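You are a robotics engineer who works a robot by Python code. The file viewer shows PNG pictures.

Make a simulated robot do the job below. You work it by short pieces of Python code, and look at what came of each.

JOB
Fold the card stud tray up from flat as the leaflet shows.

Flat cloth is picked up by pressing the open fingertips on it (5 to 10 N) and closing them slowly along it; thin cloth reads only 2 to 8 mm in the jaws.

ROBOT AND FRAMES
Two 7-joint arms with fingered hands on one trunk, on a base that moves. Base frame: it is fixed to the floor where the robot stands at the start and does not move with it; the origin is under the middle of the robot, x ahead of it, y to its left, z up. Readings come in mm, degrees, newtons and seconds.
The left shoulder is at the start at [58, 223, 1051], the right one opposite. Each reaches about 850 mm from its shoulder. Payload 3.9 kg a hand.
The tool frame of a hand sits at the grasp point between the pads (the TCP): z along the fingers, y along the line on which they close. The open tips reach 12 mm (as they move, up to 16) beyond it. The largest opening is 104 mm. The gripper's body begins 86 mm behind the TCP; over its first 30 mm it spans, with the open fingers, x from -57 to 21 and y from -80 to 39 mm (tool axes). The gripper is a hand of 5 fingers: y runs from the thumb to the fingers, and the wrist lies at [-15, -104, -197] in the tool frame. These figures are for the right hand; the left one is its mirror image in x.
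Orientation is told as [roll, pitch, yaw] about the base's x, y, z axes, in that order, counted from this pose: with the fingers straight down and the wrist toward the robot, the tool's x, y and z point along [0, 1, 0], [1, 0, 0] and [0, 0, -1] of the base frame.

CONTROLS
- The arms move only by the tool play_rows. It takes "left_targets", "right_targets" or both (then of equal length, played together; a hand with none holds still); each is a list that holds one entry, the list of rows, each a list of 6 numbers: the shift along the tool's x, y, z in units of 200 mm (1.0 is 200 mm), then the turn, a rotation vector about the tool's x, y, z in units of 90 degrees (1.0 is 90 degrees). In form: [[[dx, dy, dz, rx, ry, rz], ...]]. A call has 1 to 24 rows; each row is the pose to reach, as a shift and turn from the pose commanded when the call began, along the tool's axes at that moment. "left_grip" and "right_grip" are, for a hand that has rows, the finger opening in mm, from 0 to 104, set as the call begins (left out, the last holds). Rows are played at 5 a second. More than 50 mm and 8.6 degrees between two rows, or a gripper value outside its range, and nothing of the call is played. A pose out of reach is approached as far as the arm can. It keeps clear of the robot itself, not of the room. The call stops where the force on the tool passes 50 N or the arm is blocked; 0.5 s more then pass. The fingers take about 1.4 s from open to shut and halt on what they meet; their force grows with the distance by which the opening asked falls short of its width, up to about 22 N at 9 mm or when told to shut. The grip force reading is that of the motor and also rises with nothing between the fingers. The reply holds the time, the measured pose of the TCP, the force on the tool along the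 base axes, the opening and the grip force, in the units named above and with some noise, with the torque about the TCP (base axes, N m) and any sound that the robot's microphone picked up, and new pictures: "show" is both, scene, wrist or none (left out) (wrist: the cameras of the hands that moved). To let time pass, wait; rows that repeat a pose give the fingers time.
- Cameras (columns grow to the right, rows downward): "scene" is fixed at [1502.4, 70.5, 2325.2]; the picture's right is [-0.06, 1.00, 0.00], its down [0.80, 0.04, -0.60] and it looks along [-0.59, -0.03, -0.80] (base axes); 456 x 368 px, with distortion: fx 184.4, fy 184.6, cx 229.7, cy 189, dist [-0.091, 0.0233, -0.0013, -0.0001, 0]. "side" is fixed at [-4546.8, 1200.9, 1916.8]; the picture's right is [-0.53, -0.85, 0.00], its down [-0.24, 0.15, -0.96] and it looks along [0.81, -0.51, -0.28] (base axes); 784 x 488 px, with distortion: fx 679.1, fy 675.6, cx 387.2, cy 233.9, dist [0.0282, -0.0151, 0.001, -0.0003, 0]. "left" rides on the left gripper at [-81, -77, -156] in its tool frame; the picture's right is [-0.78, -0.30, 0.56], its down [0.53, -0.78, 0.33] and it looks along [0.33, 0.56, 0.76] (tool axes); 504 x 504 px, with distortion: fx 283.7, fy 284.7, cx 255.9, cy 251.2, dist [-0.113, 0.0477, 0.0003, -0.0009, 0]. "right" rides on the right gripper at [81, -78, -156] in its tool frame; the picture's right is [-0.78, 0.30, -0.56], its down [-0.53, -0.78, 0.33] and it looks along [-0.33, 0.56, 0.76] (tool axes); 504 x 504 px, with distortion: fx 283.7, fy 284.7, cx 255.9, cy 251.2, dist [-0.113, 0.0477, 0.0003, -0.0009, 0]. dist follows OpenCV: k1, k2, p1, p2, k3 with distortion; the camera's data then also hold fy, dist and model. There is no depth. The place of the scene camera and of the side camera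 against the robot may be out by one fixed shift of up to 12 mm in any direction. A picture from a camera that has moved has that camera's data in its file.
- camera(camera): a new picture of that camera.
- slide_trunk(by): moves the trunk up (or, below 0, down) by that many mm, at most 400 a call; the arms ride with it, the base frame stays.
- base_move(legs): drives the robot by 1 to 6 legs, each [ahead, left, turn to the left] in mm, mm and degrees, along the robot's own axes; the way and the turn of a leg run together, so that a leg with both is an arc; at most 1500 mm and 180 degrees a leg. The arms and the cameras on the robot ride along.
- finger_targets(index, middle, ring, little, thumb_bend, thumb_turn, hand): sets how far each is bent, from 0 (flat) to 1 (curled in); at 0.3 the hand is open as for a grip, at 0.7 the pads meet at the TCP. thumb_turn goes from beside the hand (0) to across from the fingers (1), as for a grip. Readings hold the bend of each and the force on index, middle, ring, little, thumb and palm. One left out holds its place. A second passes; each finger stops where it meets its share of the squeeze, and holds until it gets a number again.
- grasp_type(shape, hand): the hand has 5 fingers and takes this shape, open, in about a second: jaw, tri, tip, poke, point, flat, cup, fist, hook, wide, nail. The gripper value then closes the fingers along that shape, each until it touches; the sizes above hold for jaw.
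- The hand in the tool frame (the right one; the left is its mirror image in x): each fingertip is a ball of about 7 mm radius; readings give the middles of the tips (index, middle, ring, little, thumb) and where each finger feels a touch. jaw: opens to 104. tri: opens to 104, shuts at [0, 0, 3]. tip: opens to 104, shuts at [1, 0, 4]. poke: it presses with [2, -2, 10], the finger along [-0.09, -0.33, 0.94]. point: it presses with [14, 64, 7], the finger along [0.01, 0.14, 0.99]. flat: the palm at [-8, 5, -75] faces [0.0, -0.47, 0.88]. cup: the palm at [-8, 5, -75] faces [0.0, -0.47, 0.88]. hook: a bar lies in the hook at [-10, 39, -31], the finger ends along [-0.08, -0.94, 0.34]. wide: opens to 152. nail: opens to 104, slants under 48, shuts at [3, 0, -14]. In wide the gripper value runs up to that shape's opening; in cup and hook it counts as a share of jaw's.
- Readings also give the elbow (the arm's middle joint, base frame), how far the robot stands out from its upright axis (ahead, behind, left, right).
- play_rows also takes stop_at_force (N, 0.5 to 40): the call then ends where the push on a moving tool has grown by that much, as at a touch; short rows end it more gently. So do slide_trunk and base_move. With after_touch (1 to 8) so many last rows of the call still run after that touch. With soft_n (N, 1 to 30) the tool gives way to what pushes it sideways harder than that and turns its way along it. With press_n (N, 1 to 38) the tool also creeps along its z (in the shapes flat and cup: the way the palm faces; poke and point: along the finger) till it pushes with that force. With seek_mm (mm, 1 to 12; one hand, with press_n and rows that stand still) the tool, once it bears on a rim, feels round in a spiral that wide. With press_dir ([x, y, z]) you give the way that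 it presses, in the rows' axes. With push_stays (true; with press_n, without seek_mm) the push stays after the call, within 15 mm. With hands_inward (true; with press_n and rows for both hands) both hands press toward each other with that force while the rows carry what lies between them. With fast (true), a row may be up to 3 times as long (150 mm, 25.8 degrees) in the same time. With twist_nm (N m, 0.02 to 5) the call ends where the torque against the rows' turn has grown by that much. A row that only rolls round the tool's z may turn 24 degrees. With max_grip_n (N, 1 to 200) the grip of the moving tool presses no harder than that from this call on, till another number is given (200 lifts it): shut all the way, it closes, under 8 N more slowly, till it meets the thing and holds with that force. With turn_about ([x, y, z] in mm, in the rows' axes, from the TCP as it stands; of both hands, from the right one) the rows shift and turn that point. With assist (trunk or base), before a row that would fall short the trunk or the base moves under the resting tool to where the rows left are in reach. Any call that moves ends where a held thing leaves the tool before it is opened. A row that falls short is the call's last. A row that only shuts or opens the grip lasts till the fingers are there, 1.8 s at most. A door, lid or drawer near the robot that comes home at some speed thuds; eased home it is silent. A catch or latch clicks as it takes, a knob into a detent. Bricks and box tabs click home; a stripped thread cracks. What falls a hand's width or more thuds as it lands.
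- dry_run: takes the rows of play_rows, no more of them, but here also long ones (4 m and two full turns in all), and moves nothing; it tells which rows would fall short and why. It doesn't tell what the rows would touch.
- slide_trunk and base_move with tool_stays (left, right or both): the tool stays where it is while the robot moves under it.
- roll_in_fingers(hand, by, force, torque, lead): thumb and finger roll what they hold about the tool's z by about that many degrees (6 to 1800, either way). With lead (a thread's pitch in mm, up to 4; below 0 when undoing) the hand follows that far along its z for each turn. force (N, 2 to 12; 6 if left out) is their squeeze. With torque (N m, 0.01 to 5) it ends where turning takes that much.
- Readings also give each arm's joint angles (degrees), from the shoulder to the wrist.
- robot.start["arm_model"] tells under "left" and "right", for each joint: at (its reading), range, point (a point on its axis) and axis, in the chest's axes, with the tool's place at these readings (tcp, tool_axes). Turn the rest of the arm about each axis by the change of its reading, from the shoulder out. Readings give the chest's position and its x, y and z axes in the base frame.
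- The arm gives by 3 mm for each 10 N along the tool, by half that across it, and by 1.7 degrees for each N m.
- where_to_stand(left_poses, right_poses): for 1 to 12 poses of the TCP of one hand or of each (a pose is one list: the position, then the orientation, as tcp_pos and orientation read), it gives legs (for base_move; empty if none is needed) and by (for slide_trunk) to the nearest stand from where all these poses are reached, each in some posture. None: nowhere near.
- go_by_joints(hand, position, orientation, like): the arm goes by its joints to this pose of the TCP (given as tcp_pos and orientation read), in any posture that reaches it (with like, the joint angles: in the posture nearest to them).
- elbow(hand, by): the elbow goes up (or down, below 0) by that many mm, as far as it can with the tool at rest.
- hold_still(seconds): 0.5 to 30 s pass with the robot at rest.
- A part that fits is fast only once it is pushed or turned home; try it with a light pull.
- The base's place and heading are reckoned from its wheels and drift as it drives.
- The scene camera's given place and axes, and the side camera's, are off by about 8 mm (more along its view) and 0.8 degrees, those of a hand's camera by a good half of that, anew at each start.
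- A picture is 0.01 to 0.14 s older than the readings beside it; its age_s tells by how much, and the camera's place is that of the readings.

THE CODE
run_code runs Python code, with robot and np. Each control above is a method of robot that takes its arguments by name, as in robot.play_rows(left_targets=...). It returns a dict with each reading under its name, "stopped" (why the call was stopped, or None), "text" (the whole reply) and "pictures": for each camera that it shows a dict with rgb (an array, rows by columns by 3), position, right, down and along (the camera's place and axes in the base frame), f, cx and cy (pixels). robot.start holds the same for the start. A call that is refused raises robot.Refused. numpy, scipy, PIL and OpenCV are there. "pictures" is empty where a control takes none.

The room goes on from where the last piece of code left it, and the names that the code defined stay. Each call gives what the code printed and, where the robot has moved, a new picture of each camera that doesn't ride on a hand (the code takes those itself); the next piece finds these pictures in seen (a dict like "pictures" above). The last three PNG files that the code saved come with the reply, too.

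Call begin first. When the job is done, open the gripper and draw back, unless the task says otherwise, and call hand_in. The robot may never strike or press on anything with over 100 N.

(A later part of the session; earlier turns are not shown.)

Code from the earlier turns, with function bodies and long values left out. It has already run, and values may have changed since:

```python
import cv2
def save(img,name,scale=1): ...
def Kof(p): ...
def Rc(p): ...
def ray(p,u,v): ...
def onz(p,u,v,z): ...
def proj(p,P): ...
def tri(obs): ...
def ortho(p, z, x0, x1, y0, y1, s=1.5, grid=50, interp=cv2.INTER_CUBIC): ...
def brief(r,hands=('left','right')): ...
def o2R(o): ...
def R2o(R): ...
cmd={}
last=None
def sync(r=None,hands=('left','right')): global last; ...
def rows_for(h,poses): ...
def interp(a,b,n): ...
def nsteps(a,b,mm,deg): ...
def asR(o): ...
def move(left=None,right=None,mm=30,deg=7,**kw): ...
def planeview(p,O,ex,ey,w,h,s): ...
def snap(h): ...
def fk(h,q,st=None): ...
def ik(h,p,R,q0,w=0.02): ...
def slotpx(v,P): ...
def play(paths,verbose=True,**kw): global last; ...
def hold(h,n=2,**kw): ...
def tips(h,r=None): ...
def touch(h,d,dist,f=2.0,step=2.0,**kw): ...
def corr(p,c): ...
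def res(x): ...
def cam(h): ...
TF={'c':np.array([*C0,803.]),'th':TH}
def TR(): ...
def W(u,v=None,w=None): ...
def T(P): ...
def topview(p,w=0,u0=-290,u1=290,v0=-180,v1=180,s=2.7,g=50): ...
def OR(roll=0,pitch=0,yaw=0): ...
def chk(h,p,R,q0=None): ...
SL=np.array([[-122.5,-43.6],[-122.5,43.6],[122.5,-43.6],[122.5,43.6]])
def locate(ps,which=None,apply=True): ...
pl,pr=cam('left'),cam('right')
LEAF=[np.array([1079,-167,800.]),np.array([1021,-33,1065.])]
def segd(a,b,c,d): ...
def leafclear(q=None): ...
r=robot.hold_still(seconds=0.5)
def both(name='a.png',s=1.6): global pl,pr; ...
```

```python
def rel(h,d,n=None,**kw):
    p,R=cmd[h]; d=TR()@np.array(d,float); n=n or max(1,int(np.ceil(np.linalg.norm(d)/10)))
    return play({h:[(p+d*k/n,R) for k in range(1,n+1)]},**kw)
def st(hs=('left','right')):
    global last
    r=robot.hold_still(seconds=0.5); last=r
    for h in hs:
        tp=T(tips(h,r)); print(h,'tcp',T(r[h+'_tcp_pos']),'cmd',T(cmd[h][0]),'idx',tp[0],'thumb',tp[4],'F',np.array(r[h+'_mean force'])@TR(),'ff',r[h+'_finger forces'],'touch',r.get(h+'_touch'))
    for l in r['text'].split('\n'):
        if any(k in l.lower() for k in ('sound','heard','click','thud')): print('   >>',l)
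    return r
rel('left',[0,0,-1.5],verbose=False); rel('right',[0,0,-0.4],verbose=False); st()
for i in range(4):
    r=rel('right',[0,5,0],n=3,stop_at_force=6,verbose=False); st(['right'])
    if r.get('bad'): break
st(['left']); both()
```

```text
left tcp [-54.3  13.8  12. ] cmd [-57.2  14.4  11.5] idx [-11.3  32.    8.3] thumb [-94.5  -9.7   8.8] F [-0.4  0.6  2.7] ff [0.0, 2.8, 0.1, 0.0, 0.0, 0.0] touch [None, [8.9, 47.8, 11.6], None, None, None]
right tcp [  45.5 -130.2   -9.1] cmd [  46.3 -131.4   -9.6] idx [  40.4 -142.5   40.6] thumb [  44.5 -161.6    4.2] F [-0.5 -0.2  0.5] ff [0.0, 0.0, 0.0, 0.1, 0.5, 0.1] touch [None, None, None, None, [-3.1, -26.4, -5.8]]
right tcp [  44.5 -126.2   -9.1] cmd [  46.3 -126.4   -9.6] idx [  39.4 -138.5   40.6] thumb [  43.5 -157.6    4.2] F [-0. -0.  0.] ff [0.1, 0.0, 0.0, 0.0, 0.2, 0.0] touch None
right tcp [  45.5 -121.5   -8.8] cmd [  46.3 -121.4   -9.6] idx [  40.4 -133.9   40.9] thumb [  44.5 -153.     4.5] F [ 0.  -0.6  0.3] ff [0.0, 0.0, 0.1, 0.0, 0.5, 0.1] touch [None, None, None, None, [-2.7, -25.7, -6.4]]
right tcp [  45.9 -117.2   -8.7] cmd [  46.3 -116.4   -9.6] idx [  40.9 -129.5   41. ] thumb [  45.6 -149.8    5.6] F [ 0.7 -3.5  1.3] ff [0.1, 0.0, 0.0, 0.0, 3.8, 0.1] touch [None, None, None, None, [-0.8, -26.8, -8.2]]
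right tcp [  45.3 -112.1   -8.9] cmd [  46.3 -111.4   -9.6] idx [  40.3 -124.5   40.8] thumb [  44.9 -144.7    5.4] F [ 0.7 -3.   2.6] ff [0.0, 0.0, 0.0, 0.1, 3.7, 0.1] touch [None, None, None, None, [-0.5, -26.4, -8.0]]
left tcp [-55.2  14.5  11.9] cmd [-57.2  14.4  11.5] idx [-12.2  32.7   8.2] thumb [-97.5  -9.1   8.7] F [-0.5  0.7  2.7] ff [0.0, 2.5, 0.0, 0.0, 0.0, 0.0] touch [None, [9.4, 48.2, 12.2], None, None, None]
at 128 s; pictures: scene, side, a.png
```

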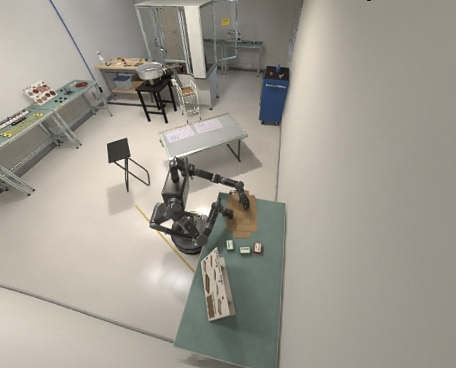

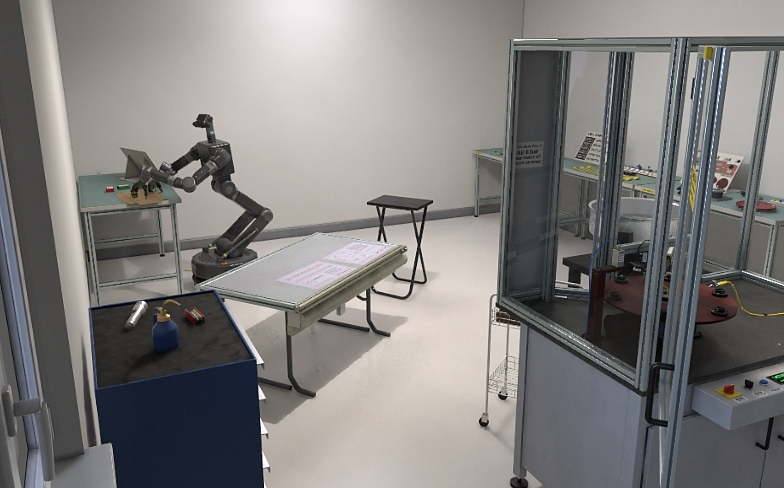

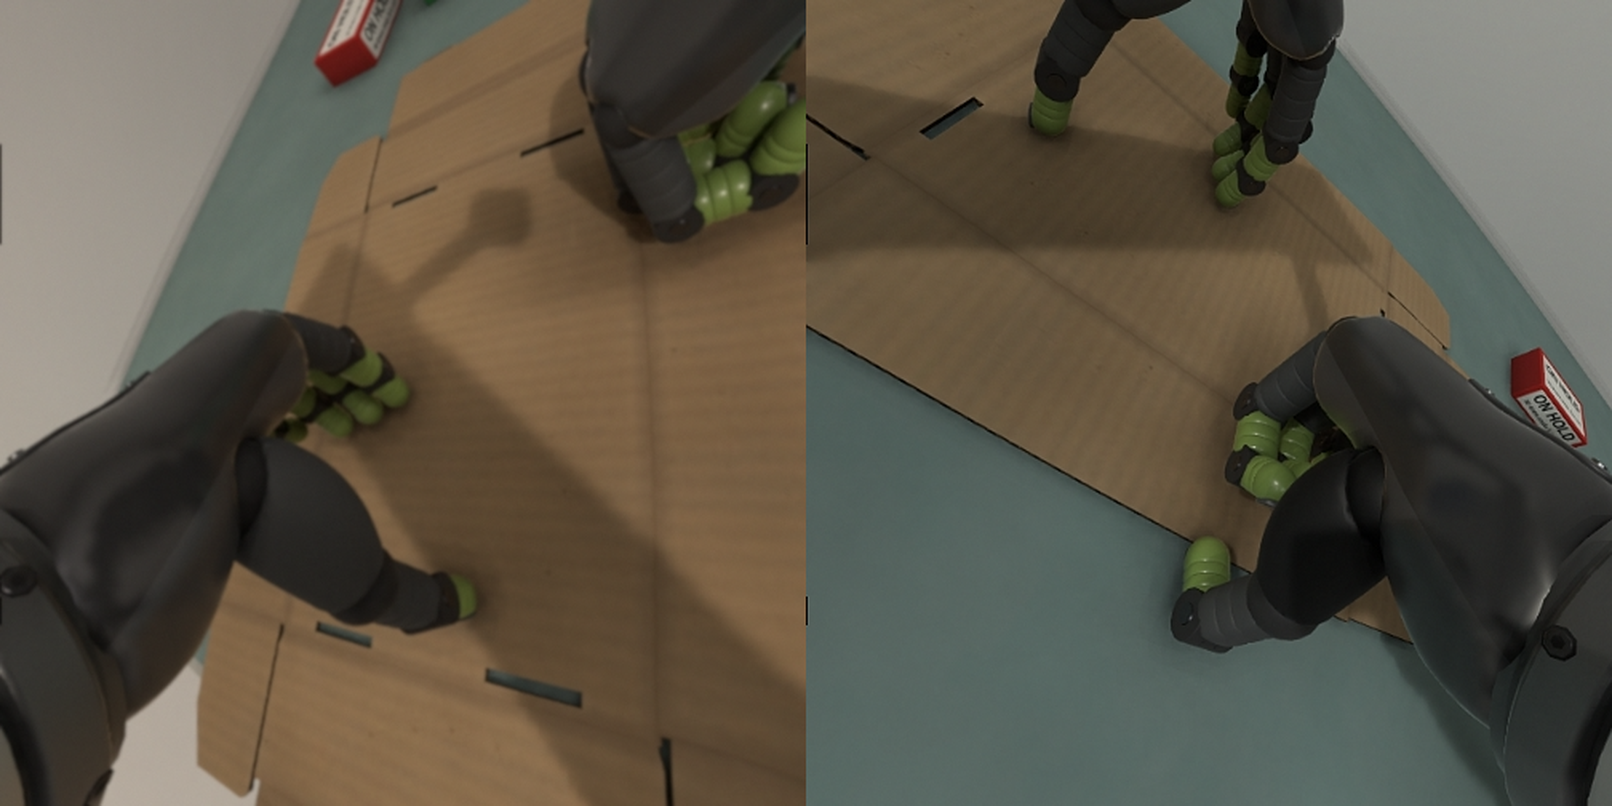

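```python
rel('right',[0,-14,0],verbose=False); rel('right',[0,0,12],verbose=False)
for i in range(6):
    rel('left',[0,0,-1.2],verbose=False); r=st(['left'])
    if r['left_mean force'][2]>9: break
r=hold('right',5,right_grip=22); r=robot.finger_targets(index=0.95,hand='right'); print(r['right_fingertips'])
pl,pr=cam('left'),cam('right'); locate([pl,pr],which=[(0,0),(0,1),(0,2),(0,3),(1,0)])
```

```text
left tcp [-53.2  14.2  11.8] cmd [-57.2  14.4  10.3] idx [-10.1  32.3   8.3] thumb [-95.4  -9.4   8.4] F [-0.8  0.4  4.4] ff [0.0, 4.1, 0.0, 0.0, 0.0, 0.0] touch [None, [9.4, 47.1, 12.1], None, None, None]
left tcp [-54.   15.9  11.9] cmd [-57.2  14.4   9.1] idx [-11.   34.    8.4] thumb [-96.2  -7.7   8.5] F [-0.4  0.   5.6] ff [0.0, 5.4, 0.1, 0.0, 0.5, 0.1] touch [None, [9.1, 48.5, 11.8], None, None, [-3.0, -53.2, 11.7]]
left tcp [-54.   15.9  12.2] cmd [-57.2  14.4   7.9] idx [-11.   34.    8.7] thumb [-95.7  -8.5   7.4] F [-0.3 -0.4  8. ] ff [0.1, 5.5, 0.0, 0.0, 3.0, 0.0] touch [None, [9.2, 47.8, 12.1], None, None, [-3.1, -52.9, 10.8]]
left tcp [-54.1  16.   11.5] cmd [-57.2  14.4   6.7] idx [-11.  34.   8.] thumb [-95.6  -8.    7.3] F [-0.7 -1.  10.2] ff [0.1, 6.8, 0.0, 0.1, 3.5, 0.1] touch [None, [8.6, 47.9, 11.0], None, None, [-3.7, -54.5, 9.6]]
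[[5.2, -7.2, -34.5], [-9.1, -3.2, -47.2], [-25.6, -7.4, -54.8], [-36.3, -8.1, -62.4], [2.5, -19.0, -14.5]]
left 0 [-1.9  1.4]
left 1 [-2.   5.1]
left 2 [-0.2  0.7]
left 3 [-1.3  6.3]
right 0 [1.8 4.6]
tray [568.6 104.8] 5.45 was [569.6 101.2] 5.37
at 136 s; pictures: scene, side
```

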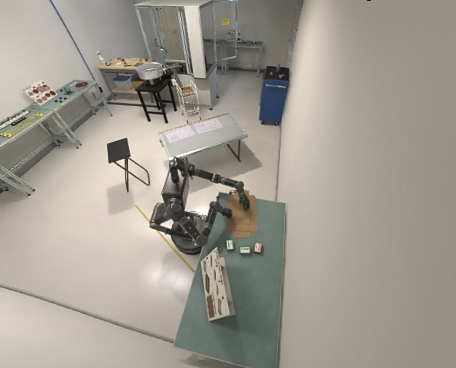

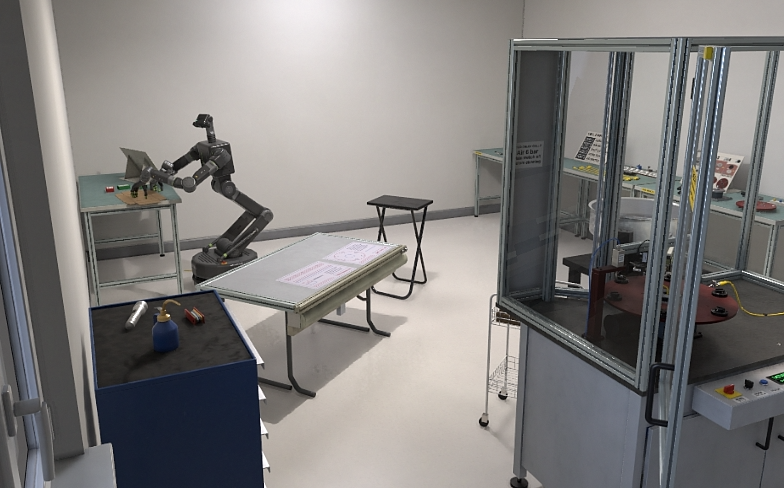

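```python
def slotpx(v,P,w=45):
    uv=proj(v,P)[0]
    if not(14<uv[0]<490 and 14<uv[1]<490): return None
    im=v['rgb'].astype(float)
    x0,y0=int(max(0,uv[0]-w)),int(max(0,uv[1]-w)); c=im[y0:int(uv[1]+w),x0:int(uv[0]+w)]
    d=cv2.GaussianBlur(c[...,0]-c[...,2],(0,0),0.6); bg=np.median(d); m=np.clip((bg*0.7-d)/(bg*0.4),0,1)
    n,lab,stt,cen=cv2.connectedComponentsWithStats((m>0.2).astype(np.uint8))
    if n<2: return None
    k=1+np.argmin([np.hypot(cen[i][0]+x0-uv[0],cen[i][1]+y0-uv[1])+(100 if stt[i,4]<12 else 0) for i in range(1,n)])
    mm=m*(lab==k); Y,X=np.mgrid[:m.shape[0],:m.shape[1]]
    return (mm*X).sum()/mm.sum()+x0,(mm*Y).sum()/mm.sum()+y0
locate([pl,pr],which=[(0,0),(0,1),(0,2),(0,3),(1,0)])
move(right=(W(45,-145-8+12,0),OR(0,0,90)),verbose=False)
r=touch('right',[0,0,-1],20,3,1.0,verbose=False); st(['right'])
for i in range(5):
    rel('right',[0,0,-0.6],verbose=False); r=st(['right'])
    if r['right_mean force'][2]>3: break
for i in range(6):
    r=rel('right',[0,2.5,0],n=2,verbose=False); r=st(['right'])
    if (np.array(r['right_mean force'])@TR())[1]<-8: break
st(['left']); both()
```

```text
left 0 [-1.2  1.4]
left 1 [-1.2  1.7]
left 2 [ 0.4 -2.1]
left 3 [-0.5  2.5]
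right 0 [2.5 1.1]
tray [568.5 105.7] 5.31 was [568.6 104.8] 5.45
t 140.3 stopped: stopped in row 13 (right hand): the force on the tool changed by as much as was asked; the commanded pose now lies on the row's line, as far along as the tool got
  right [624.5 -28.6 793.8] [-0.1 -0.1 95.2] F [ 0.3 -0.1  0.7] open 20.1 ff [0.0, 0.1, 0.0, 0.1, 0.5, 0.1]
   >> left_touch: [-, [9.9, 49.2, 11.8], -, -, -]
   >> right_touch: [-, -, -, -, [2.1, -19.0, -6.3]]
right tcp [  43.  -139.3   -9.2] cmd [  43.3 -138.9   -9.2] idx [  38.7 -151.1   39.5] thumb [  40.4 -158.3    5.3] F [0.2 0.3 0.2] ff [0.1, 0.0, 0.0, 0.0, 0.3, 0.0] touch None
right tcp [  43.8 -140.5  -10.3] cmd [  43.3 -138.9   -9.8] idx [  39.5 -152.3   38.4] thumb [  41.2 -159.5    4.2] F [-0.3  0.1  1.9] ff [0.0, 0.0, 0.0, 0.1, 2.0, 0.0] touch [None, None, None, None, [1.6, -19.3, -6.5]]
right tcp [  43.8 -140.5  -10.3] cmd [  43.3 -138.9  -10.4] idx [  39.5 -152.3   38.4] thumb [  41.2 -159.5    4.2] F [-0.3 -0.1  1.7] ff [0.0, 0.0, 0.0, 0.0, 1.9, 0.1] touch [None, None, None, None, [1.6, -18.9, -7.1]]
right tcp [  43.6 -140.8  -10.6] cmd [  43.3 -138.9  -11. ] idx [  39.3 -152.6   38.1] thumb [  41.1 -159.8    3.9] F [-0.3 -0.2  2.6] ff [0.0, 0.0, 0.0, 0.1, 2.7, 0.0] touch [None, None, None, None, [0.8, -19.1, -7.7]]
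right tcp [  43.6 -140.8  -10.6] cmd [  43.3 -138.9  -11.6] idx [  39.3 -152.6   38.1] thumb [  41.1 -159.8    3.9] F [-0.8  0.1  2.9] ff [0.1, 0.0, 0.0, 0.1, 2.6, 0.1] touch [None, None, None, None, [0.7, -18.2, -8.4]]
right tcp [  43.5 -141.4  -10.6] cmd [  43.3 -138.9  -12.2] idx [  39.3 -153.2   38.1] thumb [  41.4 -160.2    5.9] F [-0.5 -0.   4.4] ff [0.0, 0.0, 0.0, 0.0, 4.4, 0.0] touch [None, None, None, None, [0.6, -19.0, -7.9]]
right tcp [  43.8 -139.2  -10.7] cmd [  43.3 -136.4  -12.2] idx [  39.6 -150.9   38. ] thumb [  42.2 -158.6    4.6] F [-0.2 -2.1  4.1] ff [0.0, 0.0, 0.0, 0.0, 4.0, 0.0] touch [None, None, None, None, [1.3, -20.7, -8.1]]
right tcp [  42.4 -137.3  -10.8] cmd [  43.3 -133.9  -12.2] idx [  38.2 -149.    37.9] thumb [  40.9 -156.7    4.5] F [ 0.7 -2.9  5.1] ff [0.0, 0.1, 0.1, 0.0, 5.2, 0.1] touch [None, None, None, None, [0.4, -20.5, -8.5]]
right tcp [  44.  -134.4  -10.6] cmd [  43.3 -131.4  -12.2] idx [  39.8 -146.2   38.1] thumb [  42.5 -153.8    4.7] F [ 0.2 -3.1  5.1] ff [0.0, 0.1, 0.1, 0.0, 4.9, 0.0] touch [None, None, None, None, [1.2, -19.8, -8.7]]
right tcp [  43.1 -131.   -10.8] cmd [  43.3 -128.9  -12.2] idx [  38.9 -142.8   37.9] thumb [  41.6 -150.4    4.5] F [-0.8 -2.5  4.6] ff [0.0, 0.1, 0.0, 0.1, 5.0, 0.0] touch [None, None, None, None, [1.4, -20.0, -7.0]]
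right tcp [  43.3 -129.6  -10.3] cmd [  43.3 -126.4  -12.2] idx [  39.1 -141.4   38.4] thumb [  41.5 -149.5    5.1] F [-0.2 -3.6  4.8] ff [0.0, 0.1, 0.0, 0.0, 5.4, 0.0] touch [None, None, None, None, [0.4, -18.7, -7.2]]
right tcp [  44.2 -126.2   -9.8] cmd [  43.3 -123.9  -12.2] idx [  40.  -138.    38.9] thumb [  42.4 -146.1    5.6] F [ 0.9 -3.8  5. ] ff [0.1, 0.1, 0.0, 0.0, 5.5, 0.0] touch [None, None, None, None, [1.0, -18.2, -8.4]]
left tcp [-56.2  11.2  10.5] cmd [-56.5   9.8   6.7] idx [-13.1  29.2   7. ] thumb [-98.1 -12.4   6.6] F [-0.6  0.3  1.6] ff [0.0, 0.3, 0.0, 0.1, 1.0, 0.0] touch [None, None, None, None, [-3.5, -53.6, 9.6]]
at 154 s; pictures: scene, side, a.png
```

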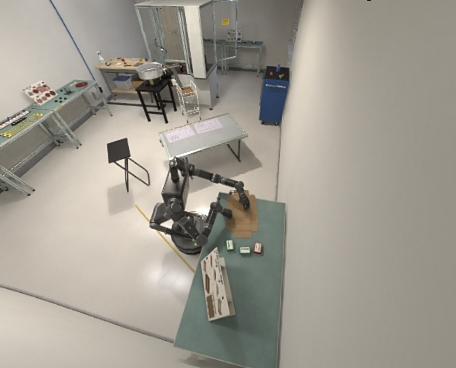

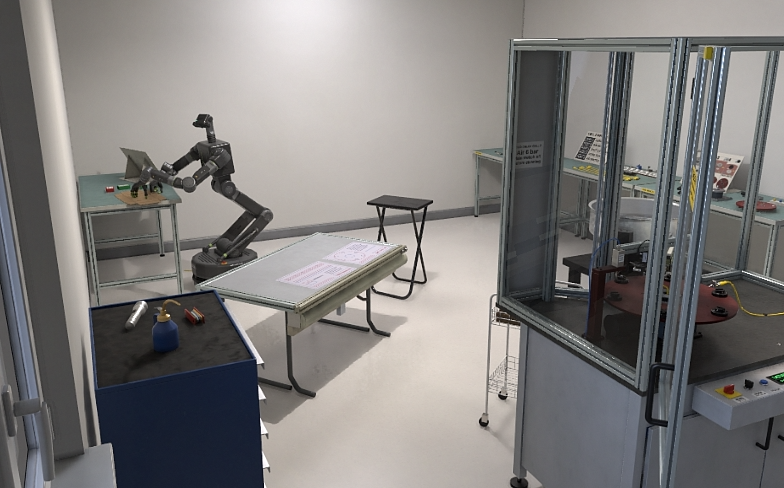

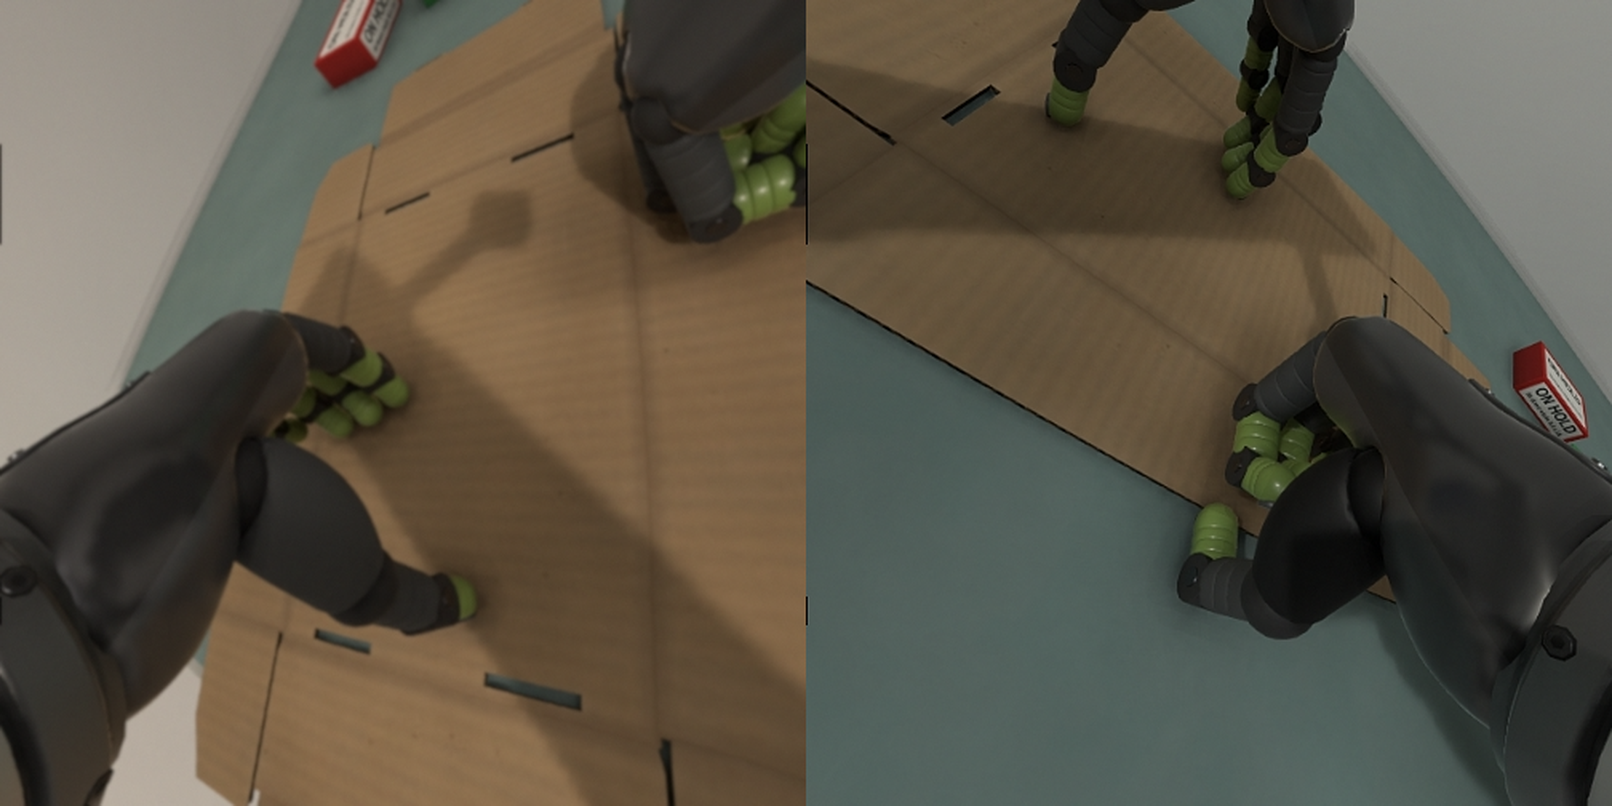

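```python
sync(hands=('left',))
r=hold('left',8,press_n=12,push_stays=True); print(r['stopped']); sync(r,('left',)); st(['left'])
for i in range(5):
    r=rel('right',[0,1.2,0],n=1,verbose=False); r=st(['right'])
    if (np.array(r['right_mean force'])@TR())[1]<-6.5: break
st(['left'])
for i in range(5):
    r=rel('right',[0,0.3,2.5],n=2,verbose=False); r=st(['right'])
st(['left']); both()
```

```text
None
left tcp [-52.5   9.5  12.2] cmd [-52.7   9.8  11.7] idx [-9.4 27.7  8.9] thumb [-94.4 -14.    8.8] F [-0.6 -0.3 12. ] ff [0.0, 5.0, 0.0, 0.0, 7.1, 0.1] touch [None, [8.2, 48.3, 12.0], None, None, [-3.9, -53.7, 10.6]]
right tcp [  44.4 -126.    -9.6] cmd [  43.3 -122.7  -12.2] idx [  40.2 -137.9   39.1] thumb [  42.  -146.3    6.4] F [ 0.3 -3.6  4.1] ff [0.0, 0.0, 0.0, 0.0, 5.1, 0.1] touch [None, None, None, None, [1.1, -18.2, -8.1]]
right tcp [  43.5 -124.7   -9.4] cmd [  43.3 -121.5  -12.2] idx [  39.3 -136.6   39.3] thumb [  41.1 -145.     6.6] F [ 0.3 -5.1  4.6] ff [0.1, 0.1, 0.0, 0.0, 6.7, 0.0] touch [None, None, None, None, [1.0, -16.0, -7.1]]
right tcp [  44.1 -123.9   -9.5] cmd [  43.3 -120.3  -12.2] idx [  39.9 -135.7   39.2] thumb [  42.3 -144.9    4. ] F [ 0.6 -6.3  4.7] ff [0.0, 0.0, 0.0, 0.0, 8.4, 0.0] touch [None, None, None, None, [-0.2, -16.0, -7.9]]
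right tcp [  42.4 -124.1   -9.6] cmd [  43.3 -119.1  -12.2] idx [  38.2 -135.9   39.1] thumb [  40.6 -145.1    4. ] F [ 1.1 -7.4  4.8] ff [0.1, 0.0, 0.0, 0.0, 9.2, 0.0] touch [None, None, None, None, [0.1, -15.6, -8.5]]
left tcp [-53.6  10.8  11.2] cmd [-52.7   9.8  11.7] idx [-10.5  28.9   7.6] thumb [-94.7 -13.1   8.8] F [-1.   0.7 12.7] ff [0.0, 4.1, 0.1, 0.1, 8.0, 0.1] touch [None, [7.7, 47.8, 12.7], None, None, [-2.9, -53.7, 11.1]]
right tcp [  43.5 -123.5   -9. ] cmd [  43.3 -118.8   -9.7] idx [  39.2 -135.3   39.7] thumb [  41.7 -144.5    4.6] F [ 1.1 -5.1  1.2] ff [0.0, 0.1, 0.1, 0.1, 5.9, 0.0] touch [None, None, None, None, [-0.1, -14.7, -8.1]]
right tcp [  43.6 -122.9   -7.4] cmd [  43.3 -118.5   -7.2] idx [  39.3 -134.7   41.3] thumb [  41.7 -143.9    6.2] F [ 1.  -3.7 -0.9] ff [0.0, 0.0, 0.0, 0.0, 3.2, 0.1] touch [None, None, None, None, [-0.9, -15.0, -7.0]]
right tcp [  42.8 -122.4   -5.8] cmd [  43.3 -118.2   -4.7] idx [  38.5 -134.2   42.9] thumb [  41.  -143.5    7.8] F [ 0.7 -3.2 -1. ] ff [0.1, 0.1, 0.1, 0.0, 3.4, 0.0] touch [None, None, None, None, [-2.7, -15.7, -5.8]]
right tcp [  43.2 -119.4   -2.5] cmd [  43.3 -117.9   -2.2] idx [  38.9 -131.2   46.2] thumb [  42.3 -140.    12. ] F [ 0.6 -0.   0.4] ff [0.0, 0.0, 0.1, 0.0, 0.0, 0.1] touch None
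right tcp [  42.5 -119.5    1.1] cmd [  43.3 -117.6    0.3] idx [  38.2 -131.4   49.8] thumb [  41.5 -140.1   15.6] F [0.  0.2 0.4] ff [0.0, 0.1, 0.1, 0.0, 0.0, 0.0] touch None
left tcp [-52.4  11.6  10. ] cmd [-52.7   9.8  11.7] idx [-9.4 29.8  6.4] thumb [-93.5 -12.2   7.7] F [-1.1 -0.7 12.4] ff [0.1, 3.8, 0.1, 0.0, 8.3, 0.0] touch [None, [8.6, 48.0, 11.9], None, None, [-3.9, -53.8, 11.5]]
at 169 s; pictures: scene, side, a.png
```

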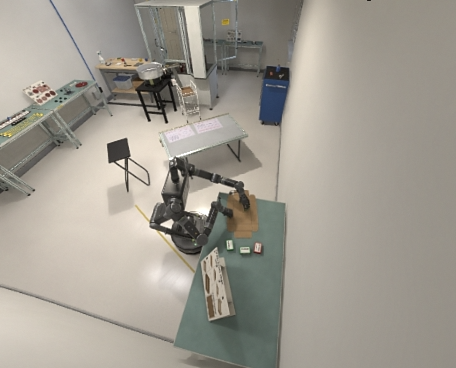

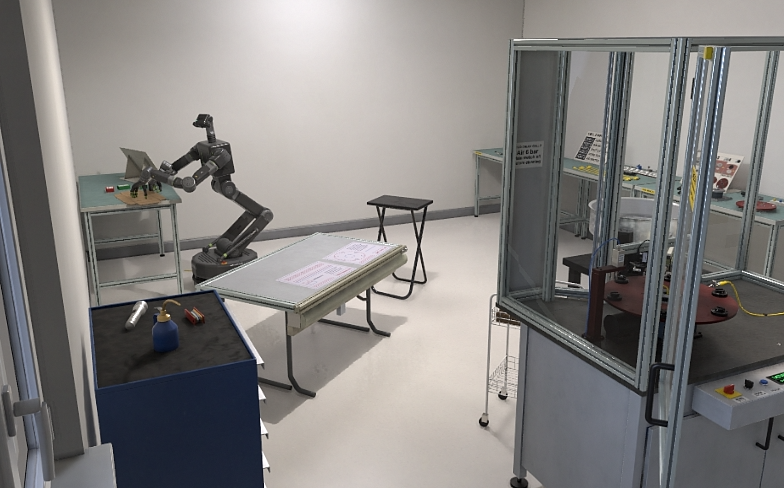

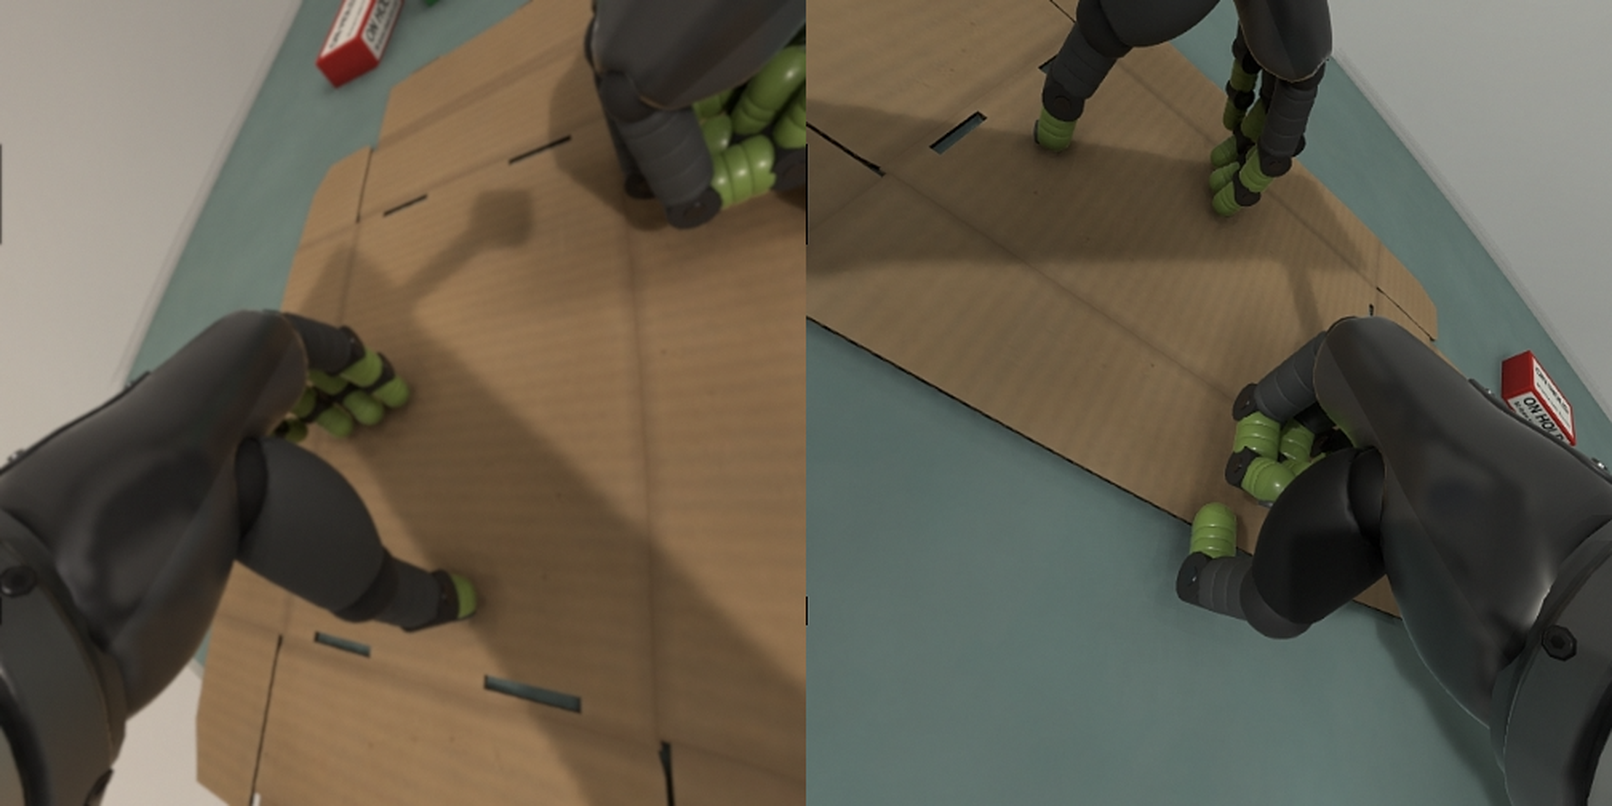

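```python
locate([pl,pr],which=[(0,0),(0,1),(0,2),(0,3),(1,0)])
sync(hands=('right',))
move(right=(W(45,-145-5+12,2),OR(0,0,90)),verbose=False)
move(right=(W(45,-145-5+12,-9.5),OR(0,0,90)),mm=4,verbose=False); st(['right'])
r=hold('right',10,press_n=7,press_dir=[0,1,0]); sync(r,('right',)); print(r['stopped']); st()
p,R=cmd['right']
r=play({'right':[(p+[0,0,0.8*k],R) for k in range(1,16)]},press_n=7,press_dir=[0,1,0]); sync(r,('right',)); st()
both()
```

```text
left 0 [-1.7  2.6]
left 1 [-4.2  3.6]
left 2 [1.7 4. ]
left 3 [-2.   9.9]
right 0 [0.5 4.1]
tray [566.8 110.8] 6.26 was [568.5 105.7] 5.31
right tcp [  47.2 -138.   -10.3] cmd [  45.  -138.    -9.5] idx [  42.9 -149.8   38.4] thumb [  45.  -157.9    5.3] F [-0.  -0.1  0.2] ff [0.1, 0.0, 0.0, 0.0, 0.5, 0.0] touch [None, None, None, None, [1.7, -18.8, -6.6]]
None
left tcp [-50.8   7.1  10. ] cmd [-51.4   5.4  11.7] idx [-7.5 24.6  6.4] thumb [-92.3 -16.1   7.7] F [-0.4  1.2 12. ] ff [0.1, 2.6, 0.0, 0.0, 9.9, 0.0] touch [None, [7.9, 46.9, 11.4], None, None, [-2.8, -54.1, 11.2]]
right tcp [  46.1 -126.7   -9.2] cmd [  45.9 -127.1   -9.3] idx [  42.  -138.4   39.5] thumb [  44.5 -147.5    4.8] F [ 0.6 -6.2  2.3] ff [0.0, 0.1, 0.0, 0.0, 9.6, 0.0] touch [None, None, None, None, [2.4, -15.6, -8.4]]
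t 178.3 stopped: None
  right [626.9  -4.7 802.9] [ 0.   0.2 96.4] F [ 2.8 -4.7 -1.9] open 22.6 ff [0.0, 0.0, 0.1, 0.1, 9.6, 0.0]
   >> left_touch: [-, [7.4, 48.2, 11.8], -, -, [-2.7, -54.4, 10.9]]
   >> right_touch: [-, -, -, -, [2.0, -16.1, -7.0]]
left tcp [-50.8   8.1  10.3] cmd [-51.4   5.4  11.7] idx [-7.4 25.5  6.7] thumb [-92.4 -15.    8. ] F [-0.2  2.9 12. ] ff [0.0, 2.5, 0.0, 0.1, 9.5, 0.0] touch [None, [8.5, 48.5, 11.8], None, None, [-3.4, -54.1, 10.9]]
right tcp [  47.2 -121.2   -0.1] cmd [  47.2 -121.3   -0.1] idx [  43.  -132.8   48.6] thumb [  46.4 -142.9   12.3] F [ 1.9 -5.  -1.8] ff [0.0, 0.0, 0.0, 0.1, 9.5, 0.1] touch [None, None, None, None, [2.2, -15.7, -7.6]]
at 179 s; pictures: scene, side, a.png
```

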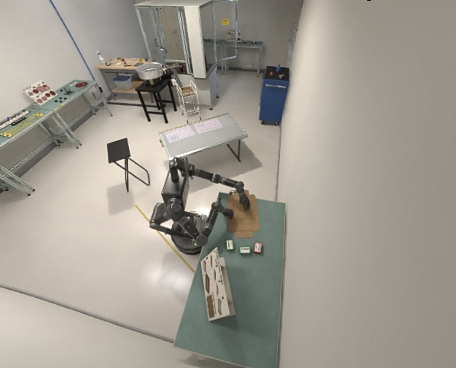

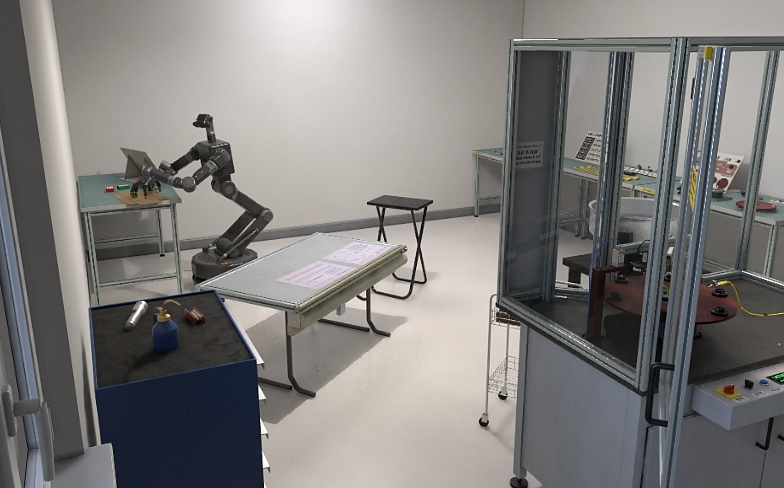

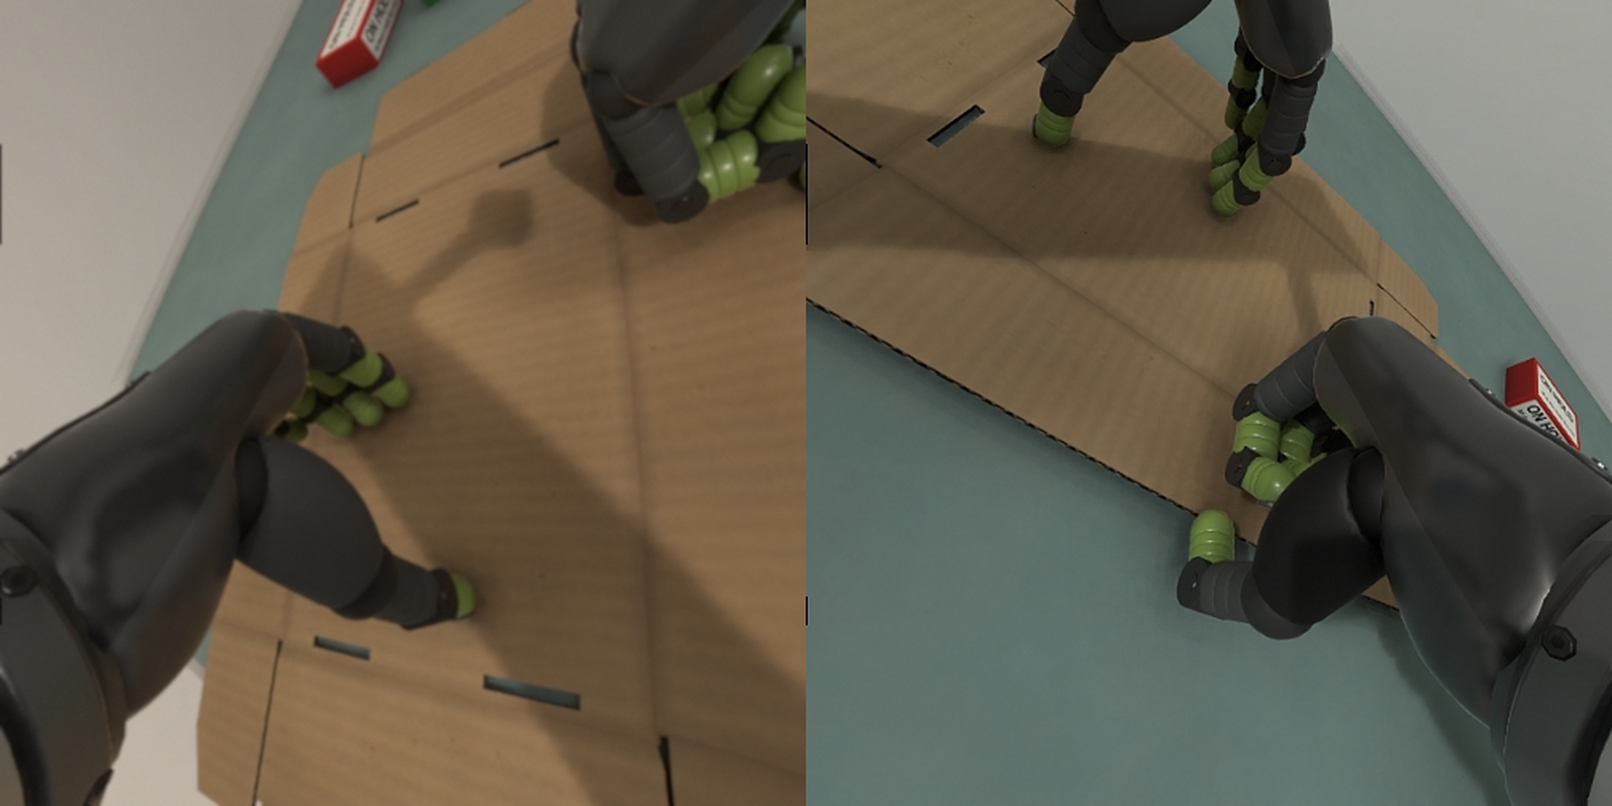

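```python
locate([pl,pr],which=[(0,0),(0,1),(0,2),(0,3),(1,0)])
def arc_push(h,sg,a0,a1,f,r=64,step=1.5):
    # wall on side sg (v sign); carry its edge from angle a0 to a1, pushing toward the hinge
    p,R=cmd[h]; e=lambda a: np.array([0,sg*np.cos(np.radians(a)),np.sin(np.radians(a))])
    n=int(np.ceil((a1-a0)/step)); P=[(p+TR()@(e(a0+(a1-a0)*k/n)-e(a0))*r,R) for k in range(1,n+1)]
    d=R.T@TR()@(-e((a0+a1)/2))
    r_=play({h:P},press_n=f,press_dir=[float(x) for x in d],verbose=False); sync(r_,(h,)); return r_
arc_push('right',-1,7,20,4.5); st(['right'])
arc_push('right',-1,20,35,4); st()
both()
```

```text
left 0 [-0.7  0.3]
left 1 [-3.4  0.6]
left 2 [0.8 3.8]
left 3 [-3.3  7.5]
right 0 [1.5 0.6]
tray [565.2 113.7] 7.61 was [566.8 110.8] 6.26
right tcp [  46.1 -122.1   12.2] cmd [  46.3 -122.1   11.8] idx [  41.5 -133.5   60.9] thumb [  44.8 -143.7   24.6] F [ 2.5 -4.1 -3.8] ff [0.1, 0.1, 0.1, 0.0, 7.5, 0.0] touch [None, None, None, None, [1.3, -16.7, -6.3]]
left tcp [-50.3   5.3  11. ] cmd [-50.1   3.4  11.7] idx [-6.5 21.6  7.7] thumb [-93.2 -18.1   7.8] F [ 0.6  4.3 12. ] ff [0.0, 4.3, 0.0, 0.1, 7.8, 0.0] touch [None, [7.9, 47.8, 12.6], None, None, [-5.2, -55.1, 9.2]]
right tcp [  46.8 -111.2   26.4] cmd [  46.9 -111.3   26.2] idx [  42.3 -122.6   75.1] thumb [  45.5 -132.8   38.8] F [ 2.7 -4.3 -3.6] ff [0.0, 0.0, 0.0, 0.1, 6.2, 0.0] touch [None, None, None, None, [0.1, -16.2, -5.0]]
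at 184 s; pictures: scene, side, a.png
```

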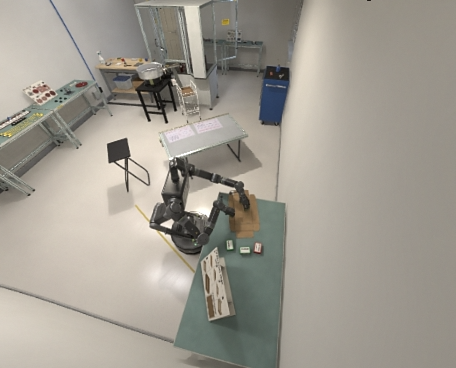

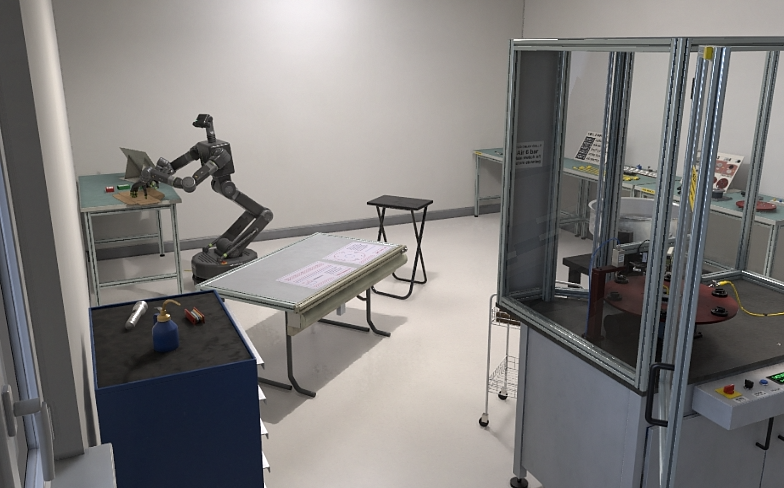

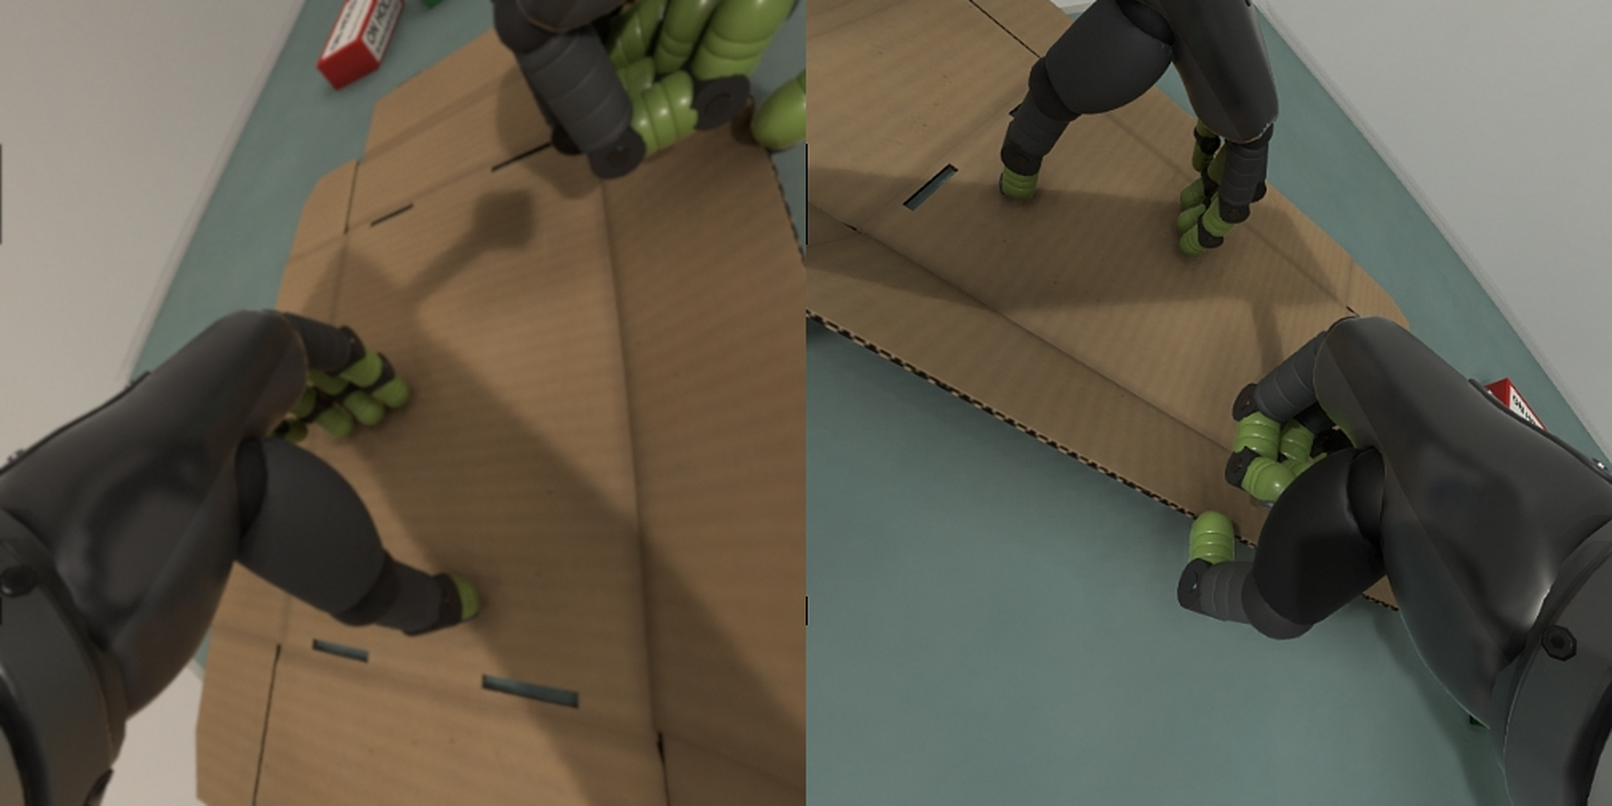

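```python
for i in range(5):
    rel('right',[0,-2.6,-3.2],n=2,verbose=False); st(['right'])
rel('right',[0,-15,0],verbose=False); st(['right'])
both()
locate([pl,pr],which=[(0,0),(0,1),(0,2),(0,3),(1,1)])
```

```text
right tcp [  46.4 -113.3   25.6] cmd [  46.9 -113.9   23. ] idx [  42.  -124.8   74.3] thumb [  45.2 -134.1   38.3] F [ 2.  -2.9 -2.3] ff [0.0, 0.0, 0.0, 0.0, 5.6, 0.1] touch [None, None, None, None, [0.8, -15.8, -6.0]]
right tcp [  45.8 -116.    20.8] cmd [  46.9 -116.5   19.8] idx [  41.3 -127.5   69.5] thumb [  44.4 -137.    35. ] F [ 1.3 -2.3 -1.6] ff [0.1, 0.1, 0.0, 0.1, 4.5, 0.1] touch [None, None, None, None, [3.7, -15.4, -7.2]]
right tcp [  46.3 -117.    19.3] cmd [  46.9 -119.1   16.6] idx [  41.9 -128.6   68. ] thumb [  44.4 -136.7   33.1] F [ 1.  -0.4 -1.7] ff [0.0, 0.1, 0.0, 0.0, 2.4, 0.0] touch [None, None, None, None, [5.1, -15.0, -7.0]]
right tcp [  45.3 -120.9   16.8] cmd [  46.9 -121.7   13.4] idx [  41.  -132.4   65.5] thumb [  42.5 -140.5   31.8] F [ 0.1 -0.  -0.2] ff [0.0, 0.1, 0.1, 0.0, 0.0, 0.0] touch None
right tcp [  44.3 -123.8   12.5] cmd [  46.9 -124.3   10.2] idx [  40.  -135.3   61.2] thumb [  41.5 -143.4   27.5] F [-0.1  0.1 -0.3] ff [0.1, 0.1, 0.0, 0.0, 0.0, 0.1] touch None
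right tcp [  46.  -139.2   12.6] cmd [  46.9 -139.3   10.2] idx [  41.6 -150.8   61.3] thumb [  43.2 -158.9   27.6] F [0.1 0.  0.4] ff [0.0, 0.0, 0.1, 0.0, 0.1, 0.1] touch None
left 0 [0.4 1.1]
left 1 [-1.8  1.9]
left 2 [2.4 8. ]
left 3 [-0.5  8.4]
right 1 [ 8.4 23.3]
tray [565.8 122.4] 7.45 was [565.2 113.7] 7.61
at 192 s; pictures: scene, side, a.png
```

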